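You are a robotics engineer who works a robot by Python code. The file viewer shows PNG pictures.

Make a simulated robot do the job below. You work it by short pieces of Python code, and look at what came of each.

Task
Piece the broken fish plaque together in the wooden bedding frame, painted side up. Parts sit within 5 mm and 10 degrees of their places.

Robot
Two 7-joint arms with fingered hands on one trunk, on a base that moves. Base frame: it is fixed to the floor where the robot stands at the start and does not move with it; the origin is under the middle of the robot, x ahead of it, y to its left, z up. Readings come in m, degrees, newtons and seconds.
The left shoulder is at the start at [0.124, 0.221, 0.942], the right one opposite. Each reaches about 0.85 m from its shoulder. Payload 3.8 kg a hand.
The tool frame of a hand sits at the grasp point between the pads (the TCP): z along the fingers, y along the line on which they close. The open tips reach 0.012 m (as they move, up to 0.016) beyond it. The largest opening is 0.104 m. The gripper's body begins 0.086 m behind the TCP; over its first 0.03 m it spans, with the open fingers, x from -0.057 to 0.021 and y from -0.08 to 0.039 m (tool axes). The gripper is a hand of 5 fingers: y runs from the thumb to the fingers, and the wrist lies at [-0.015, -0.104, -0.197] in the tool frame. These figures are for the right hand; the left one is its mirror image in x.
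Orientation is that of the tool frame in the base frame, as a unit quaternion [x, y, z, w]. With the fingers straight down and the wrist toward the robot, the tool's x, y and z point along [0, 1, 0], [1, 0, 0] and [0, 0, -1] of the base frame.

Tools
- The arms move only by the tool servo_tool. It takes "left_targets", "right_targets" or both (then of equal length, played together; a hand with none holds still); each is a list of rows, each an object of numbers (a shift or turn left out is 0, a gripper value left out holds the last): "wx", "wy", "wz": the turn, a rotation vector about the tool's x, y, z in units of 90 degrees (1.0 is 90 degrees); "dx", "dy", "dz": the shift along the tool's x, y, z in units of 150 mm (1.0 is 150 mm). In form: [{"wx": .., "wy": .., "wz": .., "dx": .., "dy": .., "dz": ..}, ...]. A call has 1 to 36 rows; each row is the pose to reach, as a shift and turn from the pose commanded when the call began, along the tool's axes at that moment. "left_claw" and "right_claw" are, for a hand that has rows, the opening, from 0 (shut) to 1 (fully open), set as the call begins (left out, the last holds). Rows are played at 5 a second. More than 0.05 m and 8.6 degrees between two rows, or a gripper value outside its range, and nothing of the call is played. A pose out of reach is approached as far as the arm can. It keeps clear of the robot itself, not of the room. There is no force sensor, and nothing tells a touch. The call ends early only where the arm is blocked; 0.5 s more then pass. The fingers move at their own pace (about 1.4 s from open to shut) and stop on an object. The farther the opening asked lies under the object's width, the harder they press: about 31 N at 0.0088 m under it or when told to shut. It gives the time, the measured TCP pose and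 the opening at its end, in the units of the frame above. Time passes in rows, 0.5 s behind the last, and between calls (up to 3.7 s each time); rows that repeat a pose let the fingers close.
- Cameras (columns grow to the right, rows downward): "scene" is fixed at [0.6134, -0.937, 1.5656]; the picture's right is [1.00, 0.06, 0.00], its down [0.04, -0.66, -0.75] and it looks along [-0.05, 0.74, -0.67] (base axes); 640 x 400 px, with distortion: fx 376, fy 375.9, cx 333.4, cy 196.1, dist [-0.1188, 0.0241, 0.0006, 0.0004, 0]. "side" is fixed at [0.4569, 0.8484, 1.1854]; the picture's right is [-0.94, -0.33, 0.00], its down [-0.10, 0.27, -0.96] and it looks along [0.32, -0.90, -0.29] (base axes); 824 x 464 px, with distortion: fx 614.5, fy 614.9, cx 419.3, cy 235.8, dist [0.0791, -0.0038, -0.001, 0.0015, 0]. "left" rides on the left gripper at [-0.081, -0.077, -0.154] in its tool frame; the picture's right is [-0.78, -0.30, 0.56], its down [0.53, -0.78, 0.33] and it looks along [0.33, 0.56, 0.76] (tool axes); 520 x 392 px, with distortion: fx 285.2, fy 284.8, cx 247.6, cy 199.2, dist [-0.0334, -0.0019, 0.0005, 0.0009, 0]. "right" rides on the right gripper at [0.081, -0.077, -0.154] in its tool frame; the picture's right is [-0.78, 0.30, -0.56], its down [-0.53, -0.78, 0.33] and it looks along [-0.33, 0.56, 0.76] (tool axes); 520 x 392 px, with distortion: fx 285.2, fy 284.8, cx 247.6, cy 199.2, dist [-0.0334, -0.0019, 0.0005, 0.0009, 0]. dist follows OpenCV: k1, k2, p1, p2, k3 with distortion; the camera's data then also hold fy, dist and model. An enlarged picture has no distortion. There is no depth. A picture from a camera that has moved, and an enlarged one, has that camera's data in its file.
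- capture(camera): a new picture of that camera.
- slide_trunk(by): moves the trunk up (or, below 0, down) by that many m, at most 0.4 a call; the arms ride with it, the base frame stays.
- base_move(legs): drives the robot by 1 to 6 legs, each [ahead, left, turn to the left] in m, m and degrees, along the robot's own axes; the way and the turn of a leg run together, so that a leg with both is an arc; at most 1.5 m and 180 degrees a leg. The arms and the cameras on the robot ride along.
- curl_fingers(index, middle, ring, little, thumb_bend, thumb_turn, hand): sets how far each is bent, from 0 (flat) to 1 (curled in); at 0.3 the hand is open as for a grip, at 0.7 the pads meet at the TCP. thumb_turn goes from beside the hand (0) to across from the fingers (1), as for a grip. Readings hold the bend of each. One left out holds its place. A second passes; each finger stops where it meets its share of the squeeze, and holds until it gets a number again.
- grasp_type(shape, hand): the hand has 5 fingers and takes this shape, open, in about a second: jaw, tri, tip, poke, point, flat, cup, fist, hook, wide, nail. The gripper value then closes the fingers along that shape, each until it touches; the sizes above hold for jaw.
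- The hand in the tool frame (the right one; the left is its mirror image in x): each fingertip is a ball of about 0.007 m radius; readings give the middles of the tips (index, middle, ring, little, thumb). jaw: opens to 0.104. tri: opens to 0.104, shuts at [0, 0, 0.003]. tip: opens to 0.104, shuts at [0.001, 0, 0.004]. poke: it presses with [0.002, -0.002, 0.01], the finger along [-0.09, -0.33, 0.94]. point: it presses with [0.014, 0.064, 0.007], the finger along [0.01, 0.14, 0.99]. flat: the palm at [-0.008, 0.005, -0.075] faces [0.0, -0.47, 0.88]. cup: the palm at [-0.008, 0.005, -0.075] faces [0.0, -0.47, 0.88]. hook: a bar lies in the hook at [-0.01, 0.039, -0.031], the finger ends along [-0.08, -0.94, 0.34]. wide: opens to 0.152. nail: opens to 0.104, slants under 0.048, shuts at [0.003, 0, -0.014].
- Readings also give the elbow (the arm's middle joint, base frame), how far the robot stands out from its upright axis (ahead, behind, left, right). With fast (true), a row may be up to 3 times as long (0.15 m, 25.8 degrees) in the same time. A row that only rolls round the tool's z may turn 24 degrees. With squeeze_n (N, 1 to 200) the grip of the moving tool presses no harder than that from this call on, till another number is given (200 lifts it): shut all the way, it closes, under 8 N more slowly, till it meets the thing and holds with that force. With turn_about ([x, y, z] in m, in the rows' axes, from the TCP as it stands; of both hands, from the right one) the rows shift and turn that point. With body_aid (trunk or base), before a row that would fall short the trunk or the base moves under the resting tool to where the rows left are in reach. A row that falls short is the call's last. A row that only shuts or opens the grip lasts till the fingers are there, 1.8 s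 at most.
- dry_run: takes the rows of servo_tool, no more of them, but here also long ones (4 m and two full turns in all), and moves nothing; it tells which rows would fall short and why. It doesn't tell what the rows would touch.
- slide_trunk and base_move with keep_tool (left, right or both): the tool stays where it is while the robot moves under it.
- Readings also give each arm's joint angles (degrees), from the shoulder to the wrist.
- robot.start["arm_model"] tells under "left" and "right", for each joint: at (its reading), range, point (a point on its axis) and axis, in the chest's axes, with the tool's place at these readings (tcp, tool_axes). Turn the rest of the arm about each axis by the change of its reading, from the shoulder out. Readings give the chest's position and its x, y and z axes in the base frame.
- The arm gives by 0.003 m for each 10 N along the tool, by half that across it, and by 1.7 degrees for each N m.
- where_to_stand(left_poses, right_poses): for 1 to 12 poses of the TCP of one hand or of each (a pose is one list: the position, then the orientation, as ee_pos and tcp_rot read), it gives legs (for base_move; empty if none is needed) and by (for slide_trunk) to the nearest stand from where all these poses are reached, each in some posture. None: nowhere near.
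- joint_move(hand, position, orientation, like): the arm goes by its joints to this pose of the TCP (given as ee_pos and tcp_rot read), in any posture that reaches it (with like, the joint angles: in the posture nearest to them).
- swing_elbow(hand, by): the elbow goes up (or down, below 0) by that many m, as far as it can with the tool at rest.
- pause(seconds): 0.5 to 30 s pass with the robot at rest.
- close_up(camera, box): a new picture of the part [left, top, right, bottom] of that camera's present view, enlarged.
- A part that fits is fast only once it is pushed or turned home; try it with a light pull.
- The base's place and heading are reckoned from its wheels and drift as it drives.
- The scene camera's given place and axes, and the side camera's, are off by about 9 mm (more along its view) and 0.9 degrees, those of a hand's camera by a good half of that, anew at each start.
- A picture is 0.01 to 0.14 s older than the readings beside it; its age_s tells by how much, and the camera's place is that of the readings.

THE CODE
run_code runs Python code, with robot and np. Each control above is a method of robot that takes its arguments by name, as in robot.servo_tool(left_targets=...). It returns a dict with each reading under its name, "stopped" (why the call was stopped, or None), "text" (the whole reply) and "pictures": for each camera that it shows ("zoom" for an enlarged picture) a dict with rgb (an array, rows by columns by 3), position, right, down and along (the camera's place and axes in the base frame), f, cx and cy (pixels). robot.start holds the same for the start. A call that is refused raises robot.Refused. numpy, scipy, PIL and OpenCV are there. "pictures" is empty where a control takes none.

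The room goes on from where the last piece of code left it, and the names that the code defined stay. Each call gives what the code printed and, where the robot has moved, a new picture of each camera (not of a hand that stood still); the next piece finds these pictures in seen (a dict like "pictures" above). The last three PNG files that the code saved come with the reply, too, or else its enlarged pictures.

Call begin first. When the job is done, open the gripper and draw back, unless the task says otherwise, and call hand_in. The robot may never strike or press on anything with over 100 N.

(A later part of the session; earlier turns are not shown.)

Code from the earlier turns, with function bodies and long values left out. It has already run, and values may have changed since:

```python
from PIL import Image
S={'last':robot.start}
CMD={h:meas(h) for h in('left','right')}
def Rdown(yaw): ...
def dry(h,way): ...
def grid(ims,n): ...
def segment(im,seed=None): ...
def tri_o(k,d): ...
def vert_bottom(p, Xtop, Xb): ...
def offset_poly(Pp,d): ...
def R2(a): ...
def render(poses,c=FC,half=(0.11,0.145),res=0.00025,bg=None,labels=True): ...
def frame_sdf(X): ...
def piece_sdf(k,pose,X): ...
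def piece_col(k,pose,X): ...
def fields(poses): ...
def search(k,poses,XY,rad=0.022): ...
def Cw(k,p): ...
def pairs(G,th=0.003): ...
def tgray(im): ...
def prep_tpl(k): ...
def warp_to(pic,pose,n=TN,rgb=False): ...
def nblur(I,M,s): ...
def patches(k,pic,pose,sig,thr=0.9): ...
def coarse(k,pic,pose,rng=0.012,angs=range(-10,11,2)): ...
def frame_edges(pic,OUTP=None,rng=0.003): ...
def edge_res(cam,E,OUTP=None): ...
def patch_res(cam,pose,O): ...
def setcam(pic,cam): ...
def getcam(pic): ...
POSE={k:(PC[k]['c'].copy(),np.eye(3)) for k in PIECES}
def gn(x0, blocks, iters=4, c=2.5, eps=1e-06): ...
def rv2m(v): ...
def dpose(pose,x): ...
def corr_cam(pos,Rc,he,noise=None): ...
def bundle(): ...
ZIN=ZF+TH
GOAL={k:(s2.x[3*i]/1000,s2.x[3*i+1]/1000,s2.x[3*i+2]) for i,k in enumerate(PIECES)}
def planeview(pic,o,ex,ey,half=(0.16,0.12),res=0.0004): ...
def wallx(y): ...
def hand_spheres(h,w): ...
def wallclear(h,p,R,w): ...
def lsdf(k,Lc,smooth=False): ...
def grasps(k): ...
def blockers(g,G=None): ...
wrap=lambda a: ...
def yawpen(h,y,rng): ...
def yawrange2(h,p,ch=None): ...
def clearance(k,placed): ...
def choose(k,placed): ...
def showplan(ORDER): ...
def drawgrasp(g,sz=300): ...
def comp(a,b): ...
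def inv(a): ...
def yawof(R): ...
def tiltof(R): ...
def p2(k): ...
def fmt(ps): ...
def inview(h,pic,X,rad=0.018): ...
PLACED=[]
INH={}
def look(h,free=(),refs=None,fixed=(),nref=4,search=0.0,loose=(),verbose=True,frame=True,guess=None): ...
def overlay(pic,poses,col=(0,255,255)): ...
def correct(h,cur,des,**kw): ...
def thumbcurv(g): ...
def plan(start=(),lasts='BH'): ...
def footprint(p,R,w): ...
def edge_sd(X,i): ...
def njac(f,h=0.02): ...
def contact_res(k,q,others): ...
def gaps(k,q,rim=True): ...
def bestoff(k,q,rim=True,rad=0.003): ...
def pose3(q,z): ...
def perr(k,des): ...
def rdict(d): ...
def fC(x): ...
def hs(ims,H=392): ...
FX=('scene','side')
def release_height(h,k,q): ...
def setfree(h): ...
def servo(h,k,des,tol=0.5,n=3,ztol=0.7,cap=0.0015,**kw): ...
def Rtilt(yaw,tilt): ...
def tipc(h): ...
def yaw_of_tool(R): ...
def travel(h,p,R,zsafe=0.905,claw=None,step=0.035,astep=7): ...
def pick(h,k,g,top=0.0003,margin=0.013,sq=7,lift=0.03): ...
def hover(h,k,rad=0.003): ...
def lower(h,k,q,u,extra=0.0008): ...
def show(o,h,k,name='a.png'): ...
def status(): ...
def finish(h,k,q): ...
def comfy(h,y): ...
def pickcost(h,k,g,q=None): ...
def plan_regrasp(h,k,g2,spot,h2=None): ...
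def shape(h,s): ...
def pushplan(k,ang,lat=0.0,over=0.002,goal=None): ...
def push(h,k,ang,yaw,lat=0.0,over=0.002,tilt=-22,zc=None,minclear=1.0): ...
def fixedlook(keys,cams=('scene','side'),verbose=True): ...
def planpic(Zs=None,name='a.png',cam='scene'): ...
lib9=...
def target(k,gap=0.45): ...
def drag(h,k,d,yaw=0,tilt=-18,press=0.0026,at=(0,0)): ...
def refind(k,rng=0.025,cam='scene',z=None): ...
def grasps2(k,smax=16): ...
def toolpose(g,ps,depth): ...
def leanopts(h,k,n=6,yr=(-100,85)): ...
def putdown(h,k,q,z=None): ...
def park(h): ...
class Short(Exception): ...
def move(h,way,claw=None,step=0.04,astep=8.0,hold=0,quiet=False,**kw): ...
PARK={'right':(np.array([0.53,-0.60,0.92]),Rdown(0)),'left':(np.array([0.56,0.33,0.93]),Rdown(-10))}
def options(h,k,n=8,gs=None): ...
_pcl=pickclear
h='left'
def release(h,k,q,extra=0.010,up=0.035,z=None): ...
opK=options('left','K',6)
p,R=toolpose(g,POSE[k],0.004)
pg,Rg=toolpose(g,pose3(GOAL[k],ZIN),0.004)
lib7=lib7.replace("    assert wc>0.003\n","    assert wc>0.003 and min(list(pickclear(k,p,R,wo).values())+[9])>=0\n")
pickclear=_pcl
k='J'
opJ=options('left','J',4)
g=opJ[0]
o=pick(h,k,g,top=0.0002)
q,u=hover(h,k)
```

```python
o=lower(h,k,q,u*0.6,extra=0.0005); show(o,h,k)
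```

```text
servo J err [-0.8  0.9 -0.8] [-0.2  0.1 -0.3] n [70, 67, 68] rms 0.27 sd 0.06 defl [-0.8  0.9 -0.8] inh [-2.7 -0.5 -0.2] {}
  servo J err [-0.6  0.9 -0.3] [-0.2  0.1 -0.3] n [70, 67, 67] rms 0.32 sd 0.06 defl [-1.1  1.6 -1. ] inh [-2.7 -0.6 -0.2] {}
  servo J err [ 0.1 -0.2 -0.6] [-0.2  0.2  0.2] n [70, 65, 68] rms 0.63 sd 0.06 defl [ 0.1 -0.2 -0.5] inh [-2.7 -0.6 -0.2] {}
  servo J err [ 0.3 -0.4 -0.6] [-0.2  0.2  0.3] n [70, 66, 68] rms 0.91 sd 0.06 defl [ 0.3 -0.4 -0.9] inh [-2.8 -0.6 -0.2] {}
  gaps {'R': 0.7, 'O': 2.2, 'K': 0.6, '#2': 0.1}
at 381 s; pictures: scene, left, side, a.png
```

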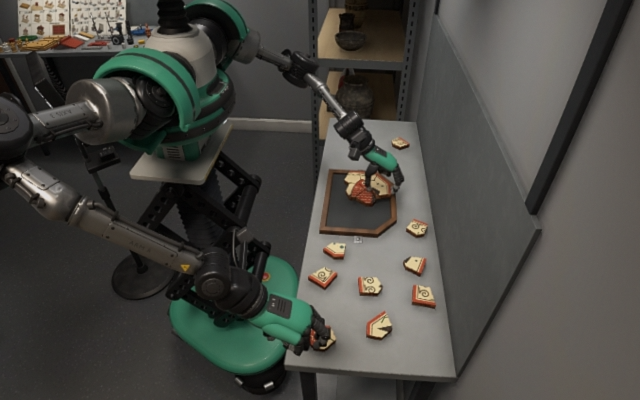

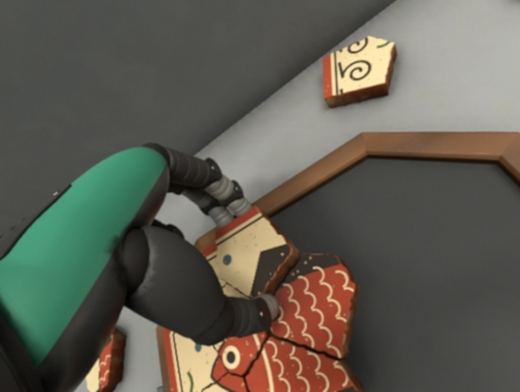

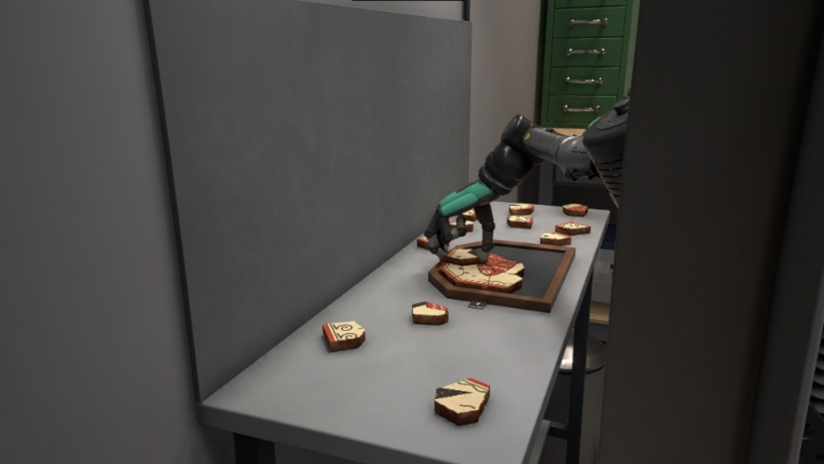

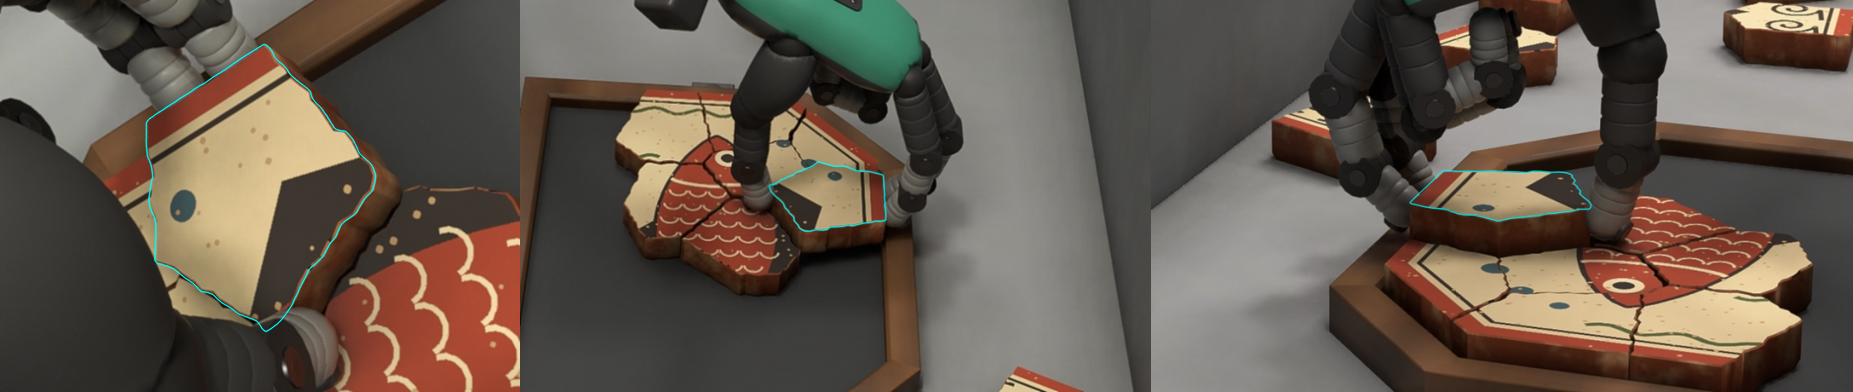

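```python
o=finish(h,k,q)
park('left')
fixedlook(PLACED); planpic(name='b.png')
opG=options('right','G',6,grasps2('G',10))
Image.fromarray(grid([drawgrasp(g) for g in opG],6)).save('c.png')
```

```text
released J (array([-0.2589,  1.0249,  0.1031]), array([-0.0624, -0.0506, -0.0109])) rms 0.23 [71, 70, 70]
  gaps {'R': 0.3, 'O': 0.9, 'K': 0.6, '#2': 0.7}
placed: N(-0.9 1.5 -0.2) R(0.0 1.9 -0.3) O(-0.3 2.4 -0.2) I(-0.9 1.4 -0.2) P(-0.1 0.4 0.7) K(0.4 -0.5 0.5) J(0.1 1.7 -0.0)
  fixed R [59, 8] (716.0 -37.4 844.2 | yaw 17.6 tilt 0.1 0.0)
  fixed K [81, 0] (669.7 -108.8 843.8 | yaw 179.8 tilt 0.1 -0.1)
  fixed J [72, 0] (712.3 -86.1 844.0 | yaw -29.6 tilt 0.1 0.1)
placed: N(-0.9 1.5 -0.2) R(0.0 2.0 -0.4) O(-0.3 2.3 -0.3) I(-0.9 1.3 -0.2) P(-0.1 0.3 0.7) K(0.4 -0.4 0.5) J(0.2 1.7 0.0)
  0 right G tot 52 pick 72 place 92 s 8 cost 28 [-9. -8. -1.] cv -0.4 w 39 wall 6 HIGH KJ
  1 right G tot 56 pick 84 place 104 s 2 cost 26 [  3.   4. -14.] cv -0.3 w 43 wall 4 HIGH KJ
  2 right G tot 57 pick -40 place -19 s 0 cost 34 [-18. -18.  -8.] cv 0.1 w 47 wall 5 HIGH K
  3 right G tot 58 pick -4 place 16 s 1 cost 37 [18. 17. 11.] cv 0.3 w 51 wall -2 
  4 right G tot 61 pick -32 place -11 s -4 cost 38 [-10. -10. -20.] cv 0.7 w 50 wall 4 HIGH K
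  5 right G tot 61 pick -48 place -27 s -3 cost 37 [ -0. -26.  -1.] cv 0.4 w 50 wall 10 HIGH K
at 388 s; pictures: scene, left, side, a.png, b.png, c.png
```

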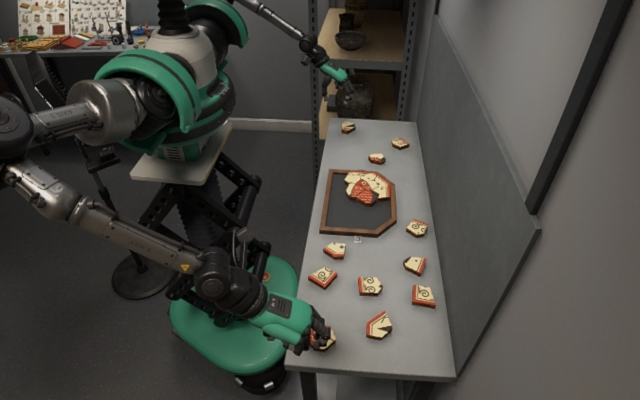

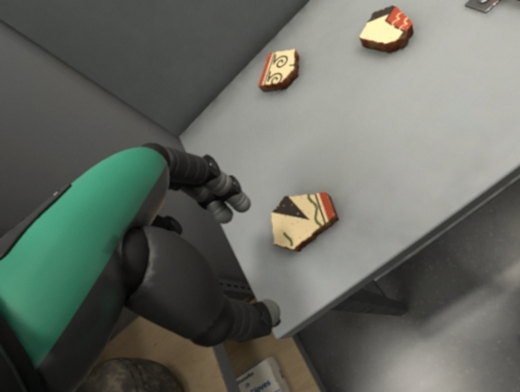

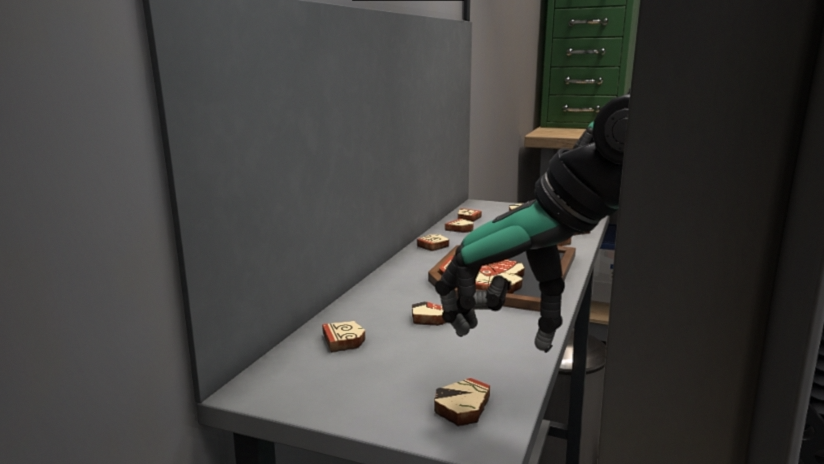

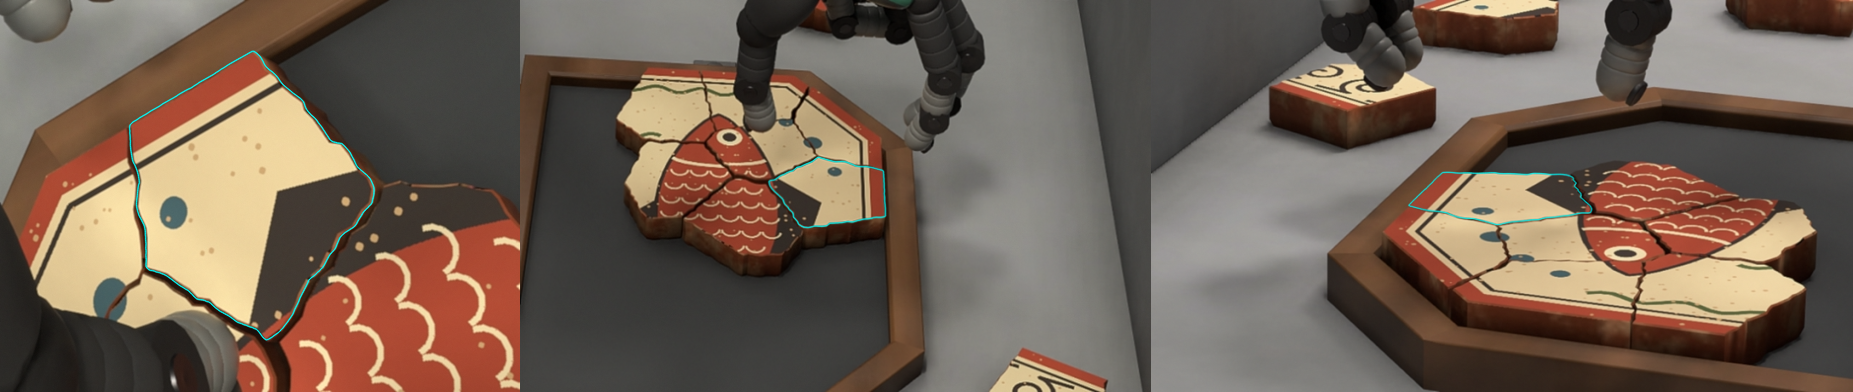

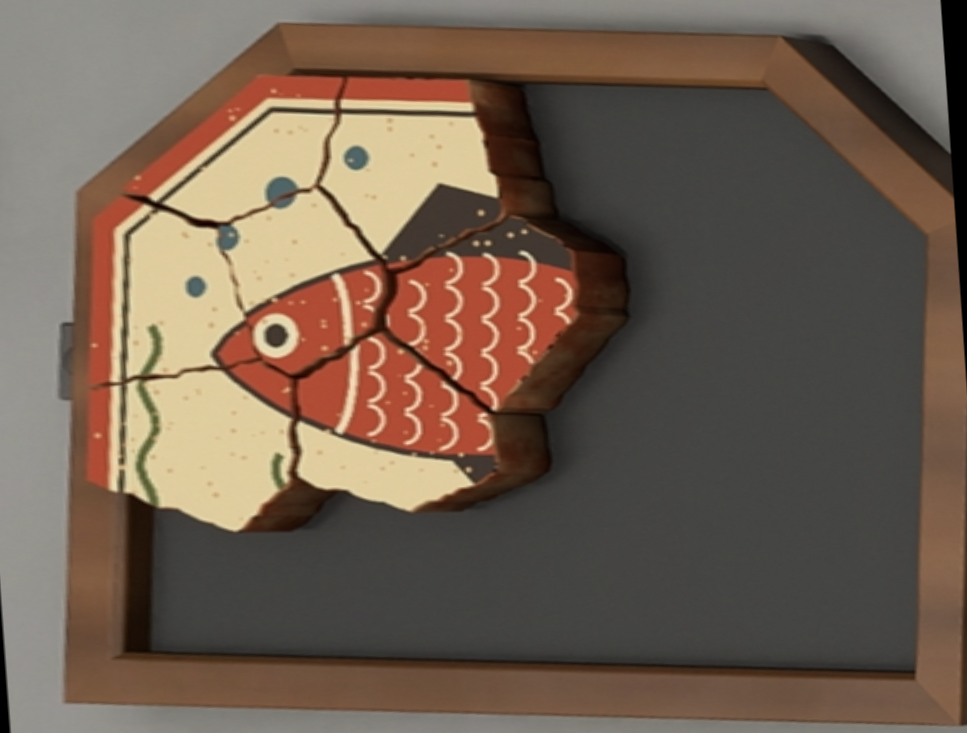

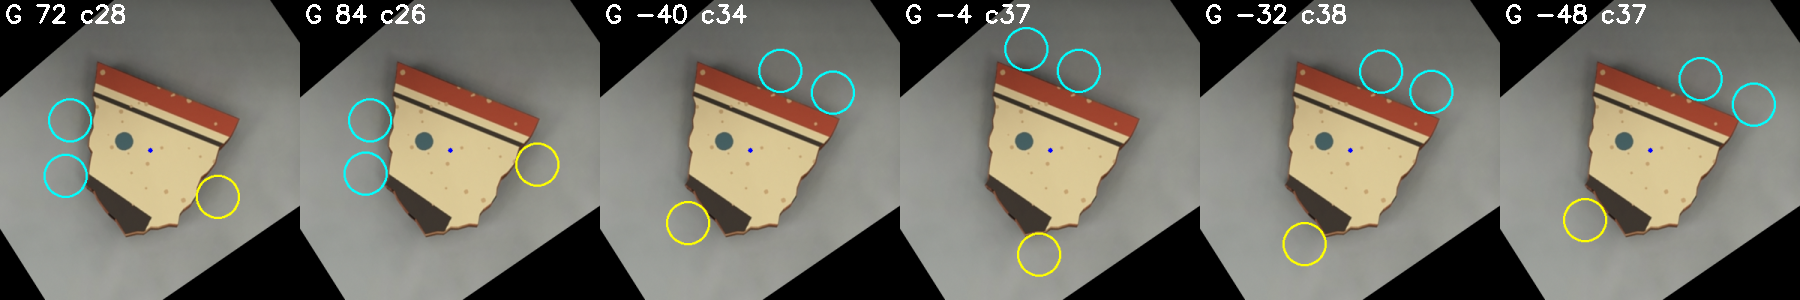

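```python
PARK['left']=(np.array([0.55,0.36,0.99]),Rdown(-10)); move('left',[PARK['left']],quiet=True)
h='right'; k='G'; g=dict(opG[1],ty=-3)
p,R=toolpose(g,POSE[k],0.004); pg,Rg=toolpose(g,pose3(GOAL[k],ZIN),0.004)
print(dry(h,[(p+[-0.02,0,0.07],R),(p,R),(p+[-0.02,0,0.07],R),(pg+[0,0,0.06],Rg),(pg,Rg)])['text'][:300],wallclear(h,pg,Rg,0.06))
o=pick(h,k,g,top=0.0,margin=0.012)
q,u=hover(h,k)
o=lower(h,k,q,u*0.7,extra=0.0005); show(o,h,k)
```

```text
every row is in reach
right fingertips at the last pose, as now bent (base frame): [[0.696, -0.097, 0.838], [0.711, -0.093, 0.839], [0.737, -0.135, 0.899], [0.748, -0.134, 0.907], [0.725, -0.175, 0.84]] 0.049538539191384005
pick G yaw 84 w 42.8 wall 8 {}
  hover err [-0.6  0.2  1.9] (787.7 -341.6 836.2 | yaw -0.0 tilt -0.0 0.0) 45 q [60.7, 34.0, -55.7, 51.5, 96.4, -72.9, -81.6]
  above err [-0.2  0.1 14.1]
  at grasp err [ 0.2 -0.1 -0.4]
  lifted (787.1 -344.8 865.8 | yaw 0.3 tilt 0.3 1.4) inh [-2.1 -1.2 -0.7] w 0.0377 n 39 [[9.0, 26.0, 3.0], [-9.0, 25.0, 4.0], [0.0, -28.0, 3.0]]
target G [ 0.6    -0.2     0.0493] need 13.4 J off [ 2.5 -1.5] clr 3.0 {'K': 0.3, 'J': 2.0, '#2': 0.3}
  hover (array([-0.2953,  1.4979, -0.4969]), array([-0.3826,  0.2814, -0.2444])) inh [-2.3 -1.2 -0.6] q [60.9, 20.4, -64.7, 64.7, 91.5, -70.9, -73.8] rms 0.40 {}
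  servo G err [-0.2 -0.3 -0.2] [ 0.9 -1.8 -0.7] n [42, 15, 0] rms 0.94 sd 0.19 defl [-0.3 -0.1  0.1] inh [-2.3 -1.5 -0.3] {}
  servo G err [-0.6  1.2  0.6] [ 0.2 -0.1 -0. ] n [43, 19, 0] rms 0.32 sd 0.20 defl [-0.7  1.2  0.7] inh [-2.3 -1.5 -0.2] {}
  servo G err [ 1.4 -0.   0.2] [0.1 0.2 1.1] n [43, 19, 0] rms 0.28 sd 0.21 defl [0.8 0.5 0.4] inh [-2.6 -1.5 -0.4] {}
  servo G err [0.8 0.  0.8] [-0.1 -0.1  0.7] n [41, 16, 0] rms 0.36 sd 0.19 defl [1.3 0.3 1.1] inh [-2.8 -1.4 -0.4] {}
  servo G err [-0.6  0.1 -0.7] [-0.  -0.1 -0.9] n [40, 16, 0] rms 0.37 sd 0.19 defl [0.8 0.5 0.2] inh [-2.4 -1.5 -0.4] {}
  gaps {'K': -0.3, 'J': 1.7, '#2': 0.6}
at 405 s; pictures: scene, right, left, side, a.png
```

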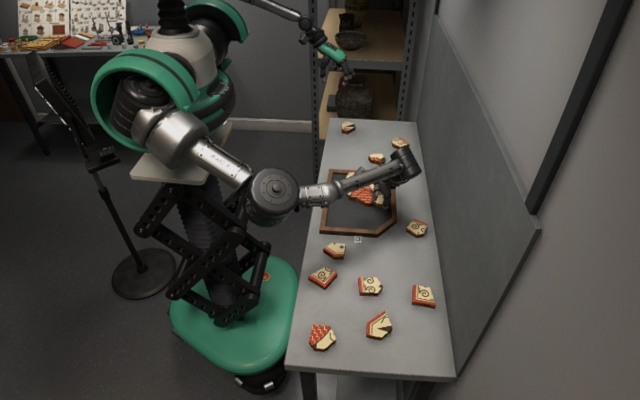

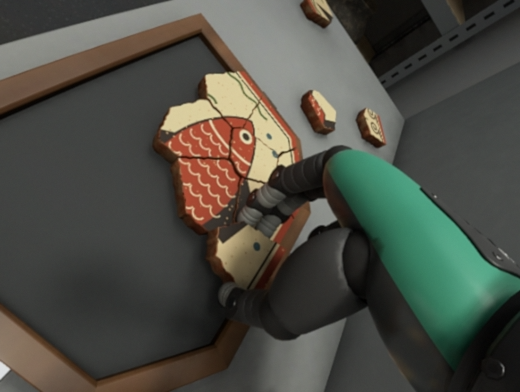

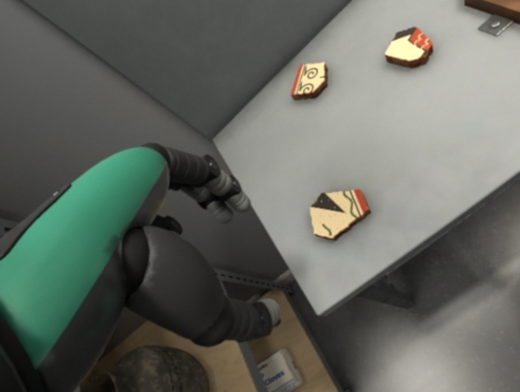

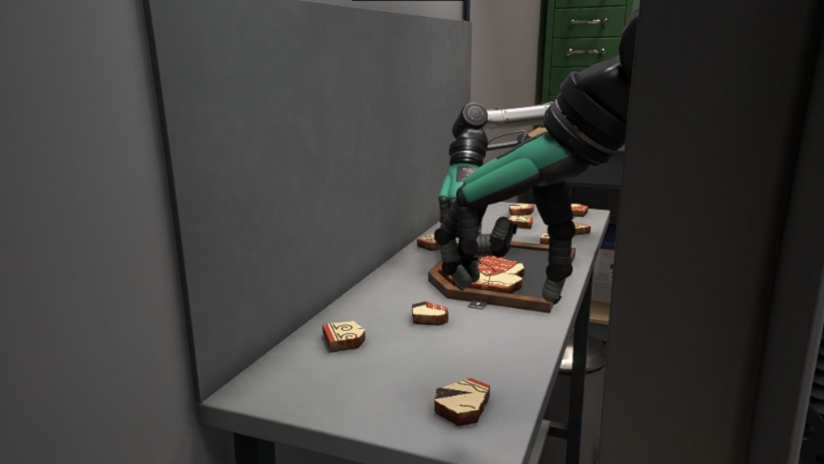

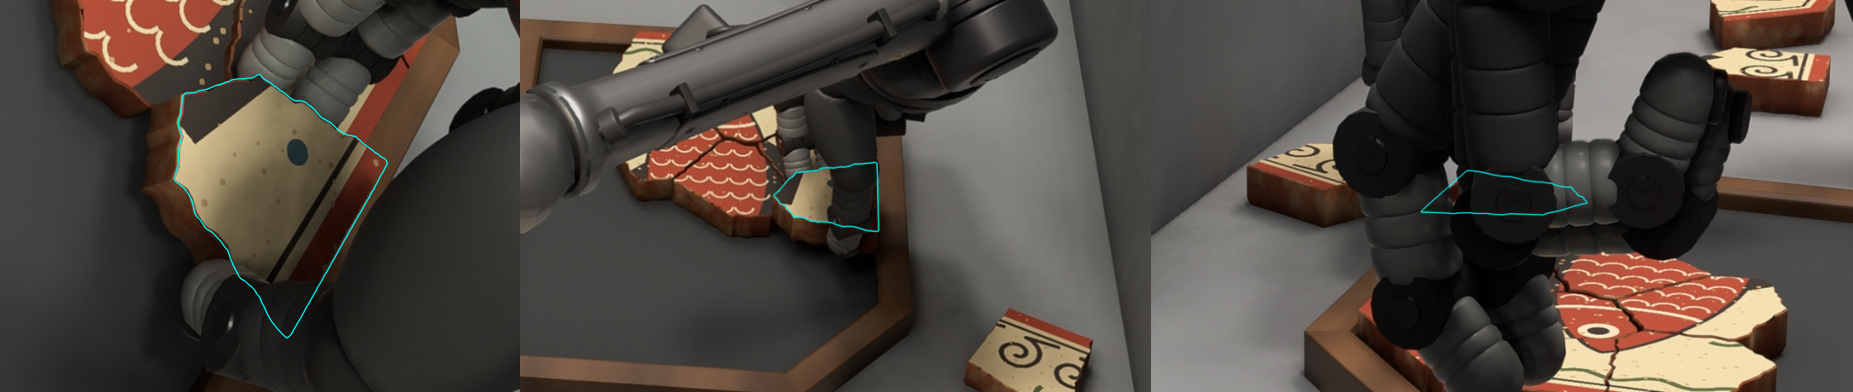

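```python
PARK['left']=(np.array([0.60,0.28,1.07]),Rdown(-10)); move('left',[PARK['left']],quiet=True)
o=finish(h,k,q)
pushplan('K',85,lat=0.0); pushplan('K',80,lat=-0.008);pushplan('K',60,lat=0.0); pushplan('G',85); pushplan('I',20); pushplan('I',-15,lat=0.005)
```

```text
released G (array([ 0.329 , -0.5287,  0.0717]), array([-0.1145,  0.0127, -0.0368])) rms 0.34 [50, 37, 52]
  gaps {'K': 1.3, 'J': 2.5, '#2': -0.0}
placed: N(-0.9 1.5 -0.2) R(0.0 2.0 -0.4) O(-0.1 2.4 -0.3) I(-0.9 1.3 -0.2) P(-0.1 0.3 0.7) K(0.1 0.0 0.0) J(0.3 1.9 -0.1) G(0.9 -0.7 0.0)
push K dir 85 face normal 86 travel after touch 2.8 {}
push K dir 80 face normal 81 travel after touch 2.8 {}
push K dir 60 face normal 56 travel after touch 2.8 {}
push G dir 85 face normal 66 travel after touch 3.2 {}
push I dir 20 face normal -4 travel after touch 3.8 {}
push I dir -15 face normal -11 travel after touch 3.6 {}
at 410 s; pictures: scene, right, left, side, a.png
```

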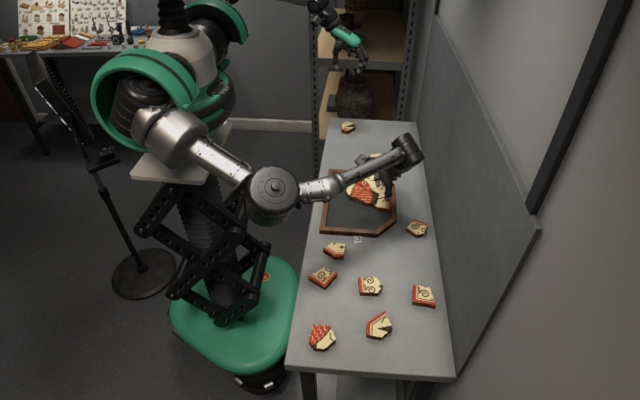

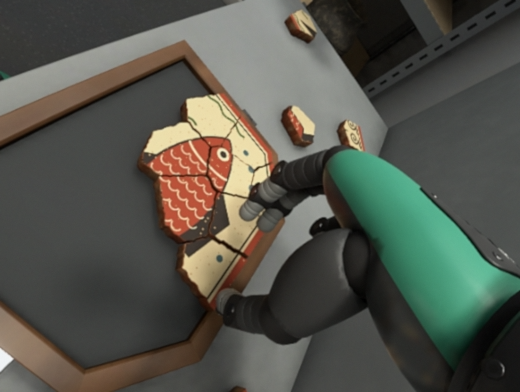

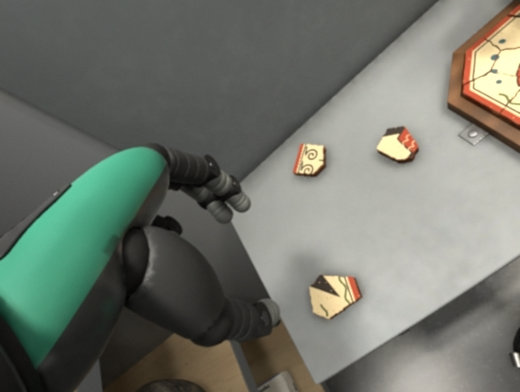

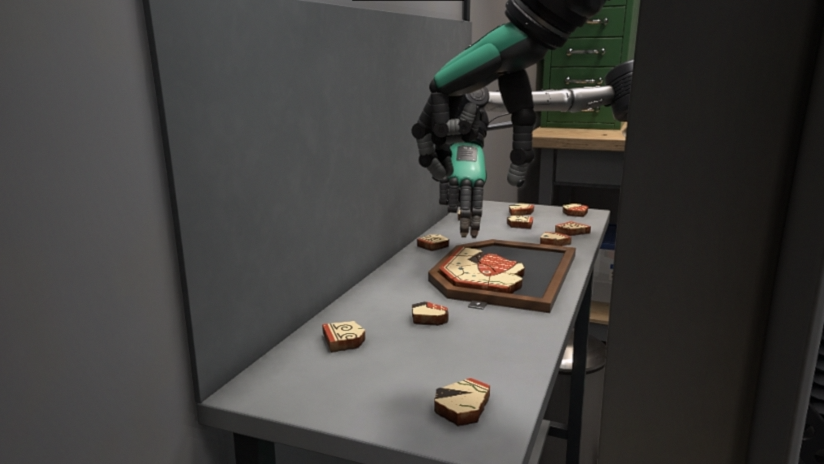

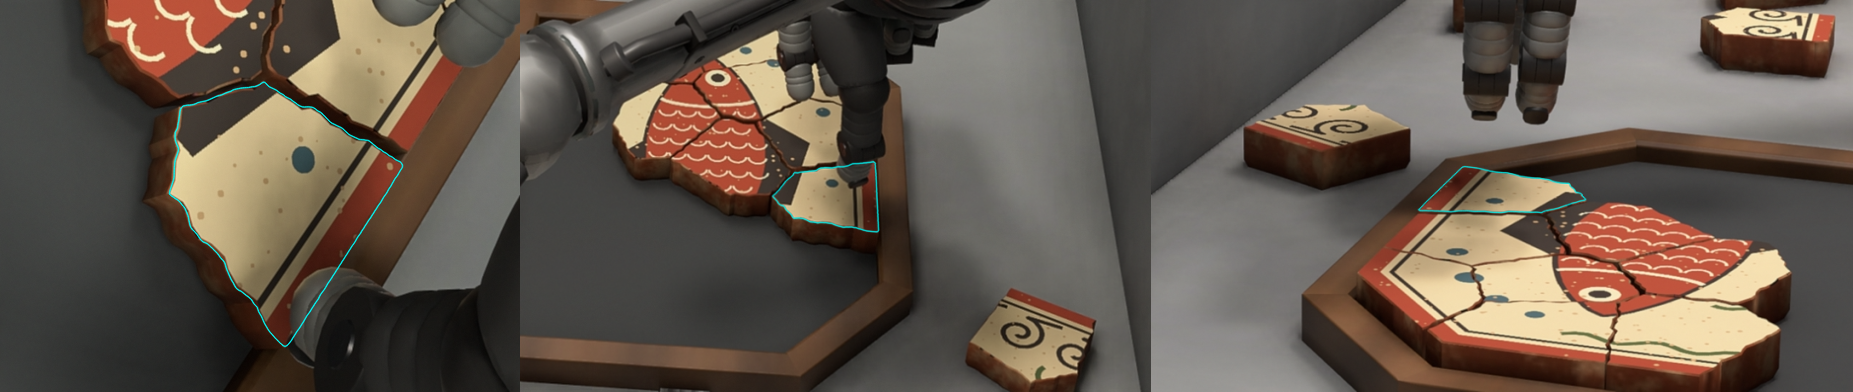

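```python
move('right',[CMD['right']],squeeze_n=10,quiet=True)
push('right','G',85,50,over=0.001)
push('right','K',80,50,lat=-0.002,over=0.001)
push('right','I',0,50,lat=0.003,over=0.0008)
travel('right',np.array([0.60,-0.47,0.93]),Rdown(60))
fixedlook(PLACED)
opC=options('right','C',3); opM=options('left','M',3); opA=options('right','A',4)
```

```text
push G dir 85 face normal 66 travel after touch 2.2 {}
  e [ 0.3  0.6 -0.8] tip [ 3.1 -0.6  3. ] -> [ 3.4 -0.6  3.1] end err [-1.5 -1.9 -1.8]
push K dir 80 face normal 80 travel after touch 1.8 {}
  e [-0.2  0.6  0.9] tip [ 3.4 -0.6  3.1] -> [ 3.4 -0.6  3.1] end err [-1.7  0.2 -3.5]
push I dir 0 face normal -24 travel after touch 2.8 {}
  e [-0.  -0.3  0.5] tip [ 3.4 -0.6  3.1] -> [1.5 0.1 3. ] end err [ 0.1 -1.2 -1.7]
placed: N(-0.0 1.5 -0.2) R(0.0 2.0 -0.3) O(0.3 1.9 -0.3) I(0.6 1.1 -0.2) P(-0.1 0.3 0.7) K(0.4 0.6 0.7) J(0.2 1.8 -0.1) G(1.0 1.1 -0.1)
  0 right C tot 15 pick 88 place -35 s 0 cost 11 [-0. -2. -6.] cv -0.4 w 54 wall 202 
  1 right C tot 26 pick 80 place -43 s 1 cost 22 [-14.  -3.  12.] cv 0.4 w 54 wall 210 
  2 right C tot 27 pick 96 place -27 s 0 cost 23 [12.  5. -8.] cv 0.8 w 55 wall 184 
  0 left M tot 37 pick 20 place -88 s 0 cost 13 [ 5. -3. -8.] cv 0.3 w 49 wall 91 HIGH K
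  1 left M tot 48 pick 84 place -24 s 0 cost 28 [ -6. -14.  -7.] cv -0.1 w 42 wall 51 
  2 left M tot 50 pick 96 place -12 s -4 cost 30 [  2.  -1. -19.] cv 0.3 w 45 wall 31 
  0 right A tot 40 pick -80 place 3 s 4 cost 19 [ 7.  4. -6.] cv 0.0 w 45 wall 163 
  1 right A tot 44 pick -88 place -4 s 6 cost 23 [  1.  -3. -10.] cv 0.2 w 44 wall 149 
  2 right A tot 52 pick -100 place -16 s 1 cost 30 [ 28. -15.   1.] cv -0.1 w 42 wall 139 
  3 right A tot 57 pick -64 place 19 s -2 cost 45 [22.  8. 13.] cv 0.6 w 48 wall 197
at 439 s; pictures: scene, right, side, 1554_zoom.png, 1558_zoom.png, 1559_zoom.png
```

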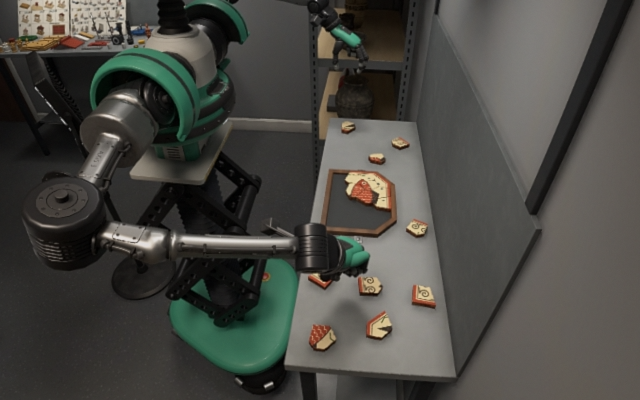

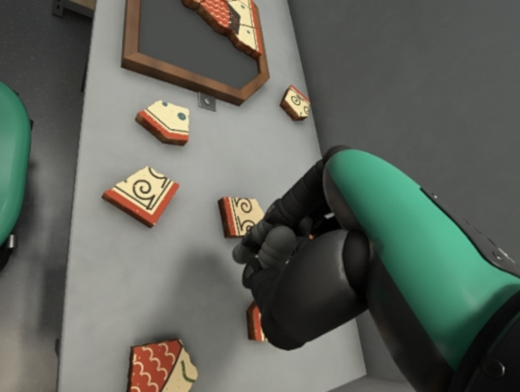

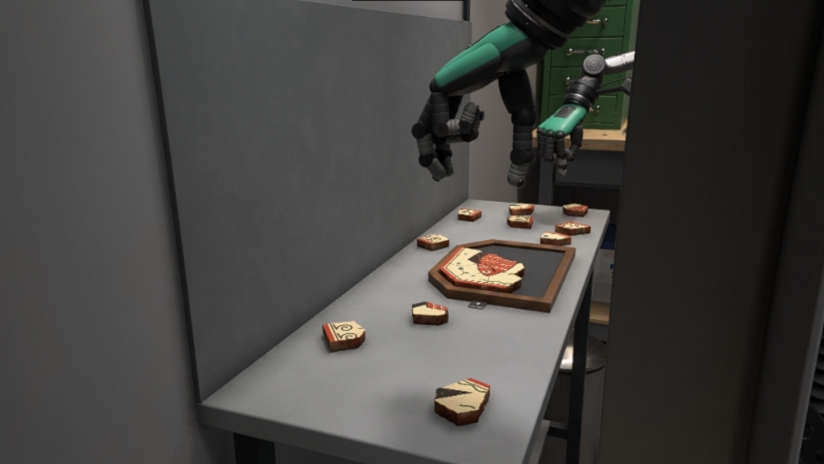

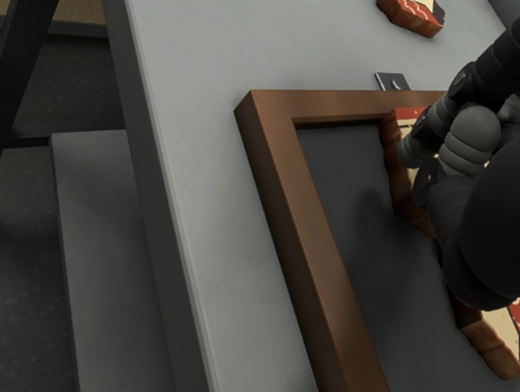

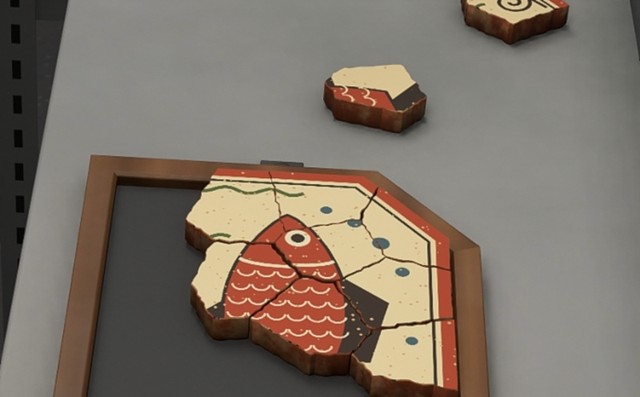

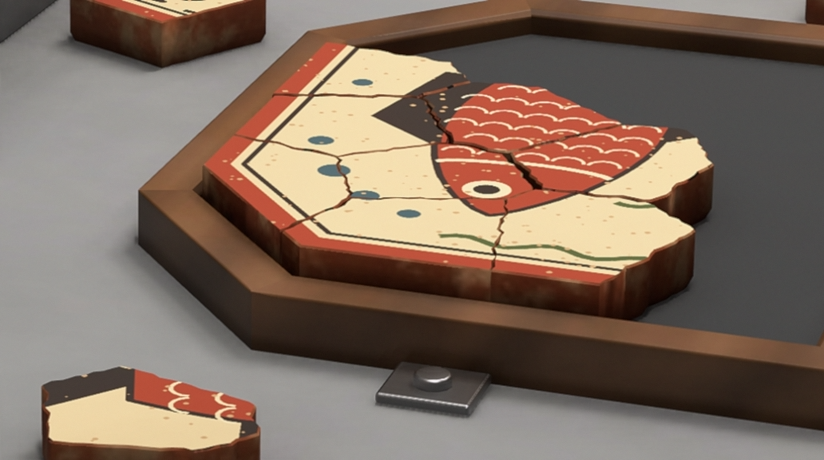

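```python
lib9=lib9.replace("zc=zc or ZF+0.0105","zc=zc or ZF+0.012"); exec(lib9)
h='right'; k='C'; g=opC[0]
o=pick(h,k,g,top=-0.0005)
q,u=hover(h,k)
o=lower(h,k,q,u); show(o,h,k)
```

```text
pick C yaw 88 w 53.5 wall 202 {}
  hover err [-1.4  1.5  2.7] (574.8 -547.5 836.2 | yaw 0.1 tilt 0.0 0.0) 81 q [20.7, 77.4, -33.9, 82.7, 117.8, -75.3, -99.1]
  above err [ 0.5 -1.1 15.4]
  at grasp err [ 0.5 -0.1 -0.5]
  lifted (574.1 -549.1 865.2 | yaw 0.3 tilt 0.2 0.5) inh [ 0.2 -1.2 -0.9] w 0.047 n 75 [[8.0, 30.0, 3.0], [-9.0, 30.0, 4.0], [-0.0, -33.0, 3.0]]
target C [ 0.6    -0.     -0.0314] need 0.0  off [-1.  -2.5] clr 2.7 {'P': 0.4, 'K': 0.5}
  hover (array([ 1.2742, -0.4568, -2.0883]), array([-0.1607, -0.2153, -0.8351])) inh [ 0.5 -1.  -0.1] q [32.7, 11.0, -57.9, 101.8, -7.4, -109.4, 86.6] rms 0.30 {}
  servo C err [ 0.2 -0.6 -0.4] [0.2 0.6 0.2] n [65, 34, 57] rms 0.30 sd 0.06 defl [ 0.1 -0.4 -0.7] inh [ 0.4 -0.9 -0.4] {}
  servo C err [-0.5 -0.6  0. ] [-0.3  0.   1. ] n [63, 33, 53] rms 0.29 sd 0.06 defl [-0.2 -0.3  0.1] inh [-0.1 -0.9 -0.3] {}
  servo C err [-0.4 -2.  -0.3] [-0.1 -0.1  0.5] n [65, 31, 56] rms 0.31 sd 0.06 defl [-0.4 -2.1 -0.2] inh [-0.3 -0.9 -0.3] {}
  servo C err [0.1 0.5 0.3] [-0.2 -0.2 -0.9] n [65, 34, 55] rms 0.30 sd 0.06 defl [-0.3 -0.9  0.2] inh [ 0.1 -1.  -0.2] {}
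  servo C err [ 0.2 -0.2  0.2] [-0.2  0.3 -0. ] n [65, 34, 58] rms 0.29 sd 0.06 defl [-0.1 -1.   0.4] inh [ 0.2 -0.9 -0.2] {}
  gaps {'P': 0.6, 'K': 0.5}
at 458 s; pictures: scene, right, side, a.png
```

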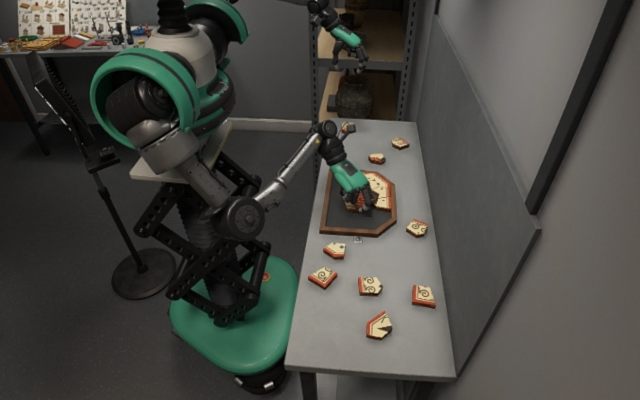

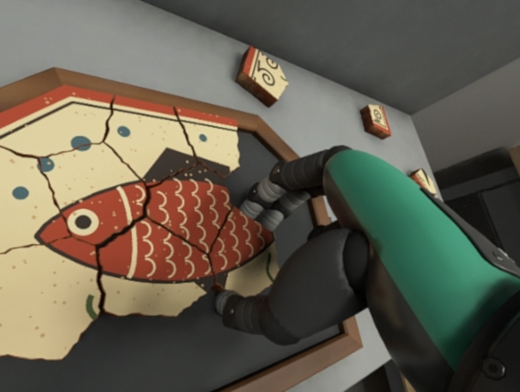

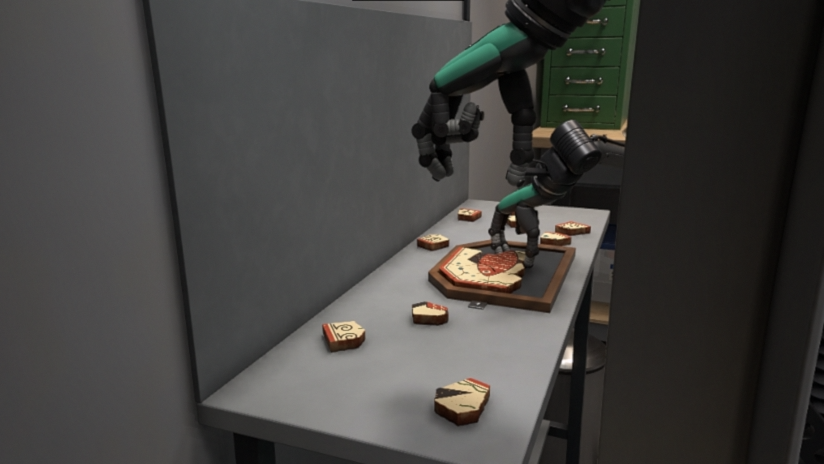

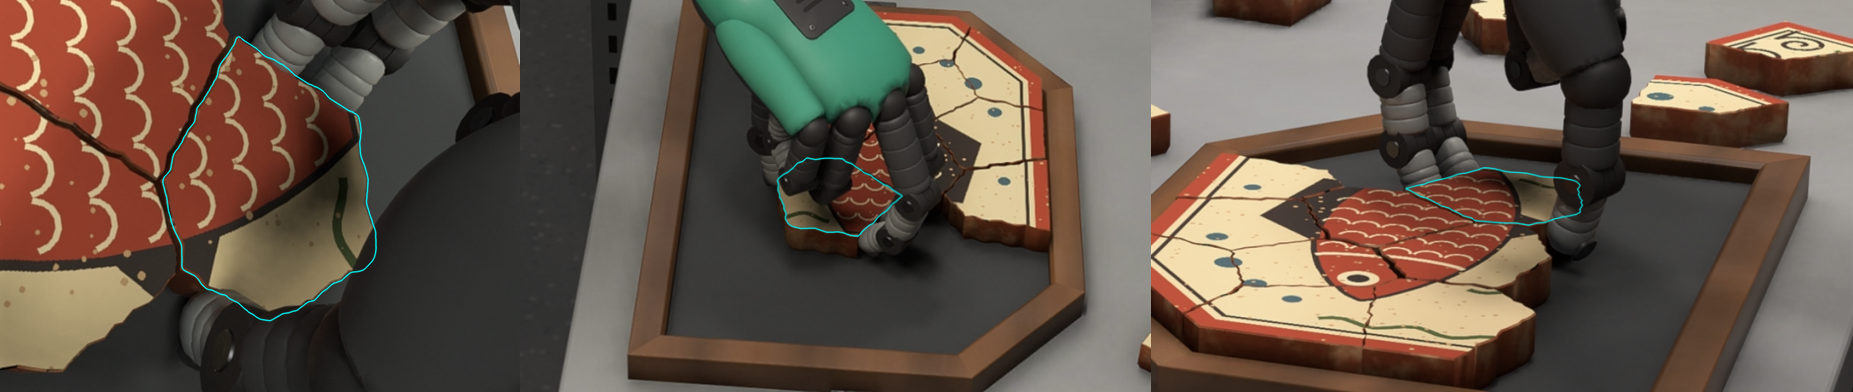

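```python
print(S['last']['right_elbow'])
o=finish(h,k,q)
push('right','C',70,45,over=0.0012)
PARK['right']=(np.array([0.56,-0.58,0.93]),Rdown(10)); park('right'); print(S['last']['right_elbow'])
fixedlook(['C','K','P','O','G','J'])
h='left'; k='M'; g=opM[0]
o=pick(h,k,g,top=0.0002)
q,u=hover(h,k)
o=lower(h,k,q,u*0.7,extra=0.0005); show(o,h,k)
```

```text
[0.3795, -0.369, 0.988]
  released C (array([-0.0802, -0.3407,  0.0723]), array([ 0.0039, -0.0698,  0.2766])) rms 0.26 [81, 68, 80]
  gaps {'P': 0.7, 'K': 0.9}
placed: N(-0.0 1.5 -0.2) R(0.0 2.0 -0.3) O(0.3 1.9 -0.3) I(0.6 1.1 -0.2) P(-0.0 0.4 0.7) K(0.4 0.6 0.7) J(0.2 1.8 -0.1) G(1.1 1.1 -0.1) C(0.5 -0.4 0.2)
push C dir 70 face normal 98 travel after touch 2.6 {}
  e [ 0.5 -1.6  0.3] tip [2.2 1.6 2.6] -> [ 3.5 -0.6  3.2] end err [-2.7  1.4 -1.5]
[0.1956, -0.6205, 1.3279]
placed: N(-0.0 1.5 -0.2) R(0.0 2.0 -0.3) O(0.3 2.0 -0.3) I(0.6 1.1 -0.2) P(-0.1 2.1 -0.6) K(0.9 1.4 -0.6) J(0.2 1.8 -0.1) G(1.0 1.2 -0.1) C(0.6 2.5 -0.5)
pick M yaw 20 w 49.3 wall 91 {}
  hover err [ 0.2 -1.2  0.2] (707.4 104.2 836.2 | yaw -0.0 tilt 0.0 -0.0) 51 q [47.6, 51.5, -64.9, 107.3, 24.6, -75.4, 76.3]
  above err [ 0.4  0.3 16.4]
  at grasp err [-1.1  2.3 -0.9]
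  at grasp err [ 0.2  0.3 -1.1]
  at grasp err [-0.8  0.1 -0.1]
  lifted (703.7 103.2 866.0 | yaw -0.9 tilt -0.6 -0.3) inh [ 0.3 -0.7 -0.3] w 0.0436 n 46 [[-8.0, 28.0, 4.0], [9.0, 28.0, 4.0], [-0.0, -31.0, 3.0]]
target M [ 0.4     0.9    -0.1116] need 12.2 K off [-0.  -2.5] clr 1.9 {'K': 0.7, 'G': 0.7, 'C': 0.9}
  hover (array([ 0.055 , -0.4334, -1.6058]), array([ 0.2028,  0.5805, -0.2198])) inh [ 0.2 -1.2 -0.5] q [61.5, 22.3, -74.3, 79.0, 84.3, -57.4, -41.9] rms 0.32 {}
  servo M err [-0.1 -0.1  0. ] [ 0.6 -1.2  1.2] n [42, 3, 21] rms 0.28 sd 0.12 defl [0.5 0.2 0.4] inh [-0.4 -1.  -0.2] {}
  servo M err [ 0.1 -0.4  1. ] [ 0.2  0.  -0.3] n [42, 3, 21] rms 0.30 sd 0.13 defl [ 0.3 -0.2  1.2] inh [-0.2 -0.9 -0.3] {}
  servo M err [ 0.4  0.7 -0.6] [ 0.4  0.1 -0.6] n [42, 3, 21] rms 0.31 sd 0.12 defl [ 0.3  0.7 -0.6] inh [-0.1 -0.9 -0.3] {}
  servo M err [ 0.8 -0.2 -0.1] [ 0.1  0.1 -1.5] n [43, 3, 22] rms 0.30 sd 0.12 defl [ 0.4  0.  -0.3] inh [ 0.5 -1.  -0.2] {}
  servo M err [-0.6  0.5  0.3] [-0.   0.1  1.2] n [42, 4, 21] rms 0.29 sd 0.12 defl [0.3 0.5 0.1] inh [-0.  -1.1 -0.1] {}
  servo M err [-0.3 -0.2 -0.5] [-0.1  0.1  0.3] n [41, 3, 23] rms 0.28 sd 0.12 defl [-0.   0.2 -0.4] inh [-0.1 -1.1 -0.1] {}
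  gaps {'K': 0.7, 'G': 0.9, 'C': 0.7}
at 497 s; pictures: scene, right, left, side, a.png
```

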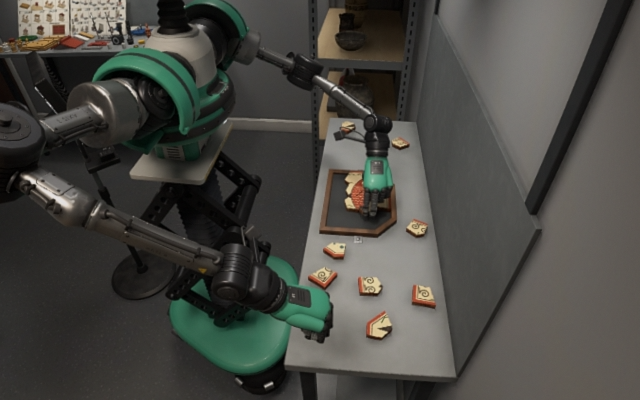

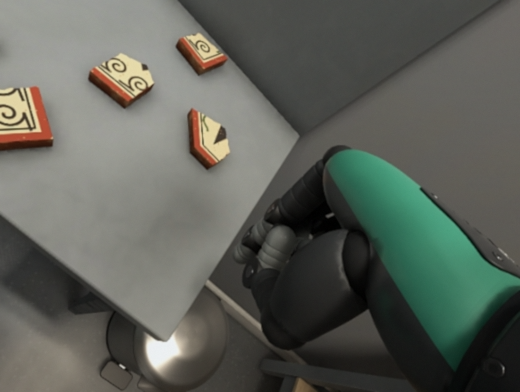

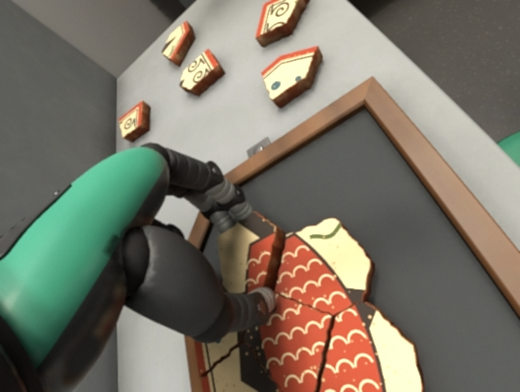

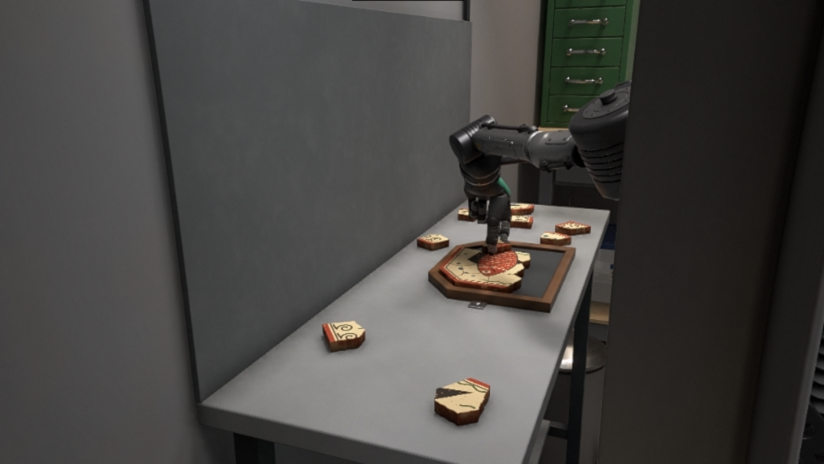

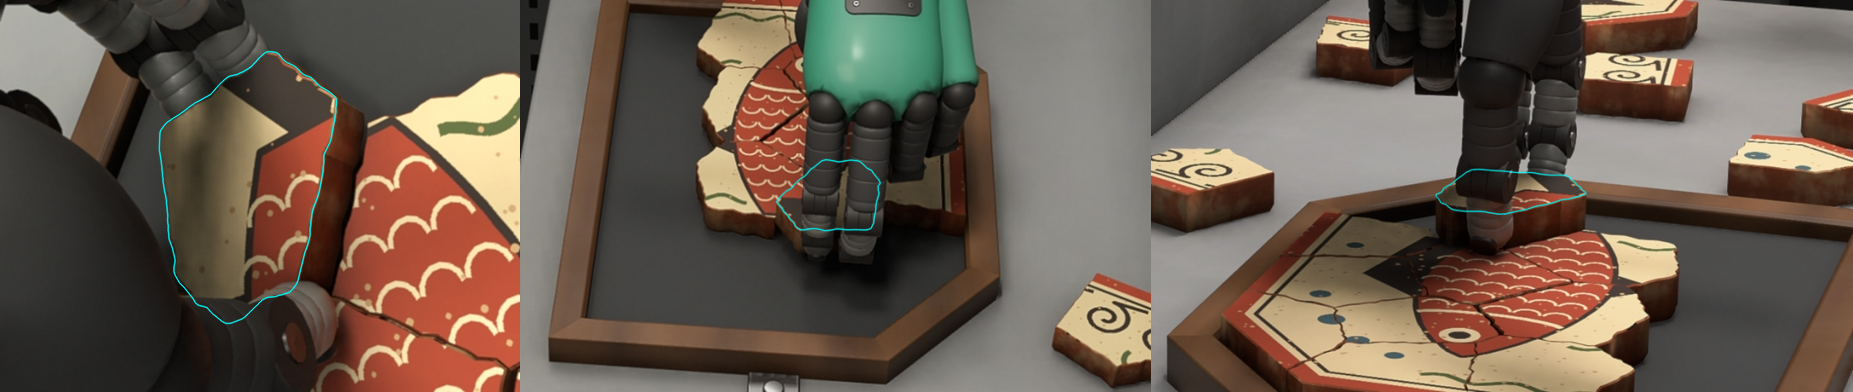

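```python
o=finish(h,k,q); park('left')
h='right'; k='A'; opA=options('right','A',4); g=opA[0]
p,R=toolpose(g,POSE[k],0.004); pg,Rg=toolpose(g,pose3(GOAL[k],ZIN),0.004)
print(dry(h,[(p+[0,0,0.07],R),(p,R),(p+[0,0,0.07],R),(pg+[0,0,0.06],Rg),(pg,Rg)])['text'][:400],pickclear(k,p,R,g['w']+0.013))
```

```text
released M (array([-0.2972, -0.7589,  0.0934]), array([-0.0273,  0.0409, -2.1145])) rms 0.26 [44, 24, 47]
  gaps {'K': 1.7, 'G': 1.1, 'C': 0.6}
placed: N(-0.0 1.5 -0.2) R(0.0 2.0 -0.3) O(0.3 2.0 -0.3) I(0.6 1.1 -0.2) P(-0.0 2.1 -0.6) K(1.0 1.5 -0.4) J(0.2 1.8 -0.1) G(1.0 1.2 -0.1) C(0.6 2.6 -0.6) M(0.1 0.2 -2.2)
  0 right A tot 60 pick -80 place 3 s 4 cost 19 [ 7.  4. -6.] cv 0.0 w 45 wall 163 HIGH M
  1 right A tot 61 pick -4 place 79 s -3 cost 39 [ 4. -5.  0.] cv 2.0 w 55 wall 198 HIGH G
  2 right A tot 64 pick -88 place -4 s 6 cost 23 [  1.  -3. -10.] cv 0.2 w 44 wall 149 HIGH M
  3 right A tot 64 pick -24 place 59 s 0 cost 42 [-10. -15. -16.] cv 0.1 w 48 wall 195 HIGH G
every row is in reach
right fingertips at the last pose, as now bent (base frame): [[0.714, -0.17, 0.841], [0.711, -0.181, 0.891], [0.709, -0.197, 0.899], [0.709, -0.21, 0.905], [0.711, -0.166, 0.885]] {}
at 505 s; pictures: scene, left, side, a.png
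```

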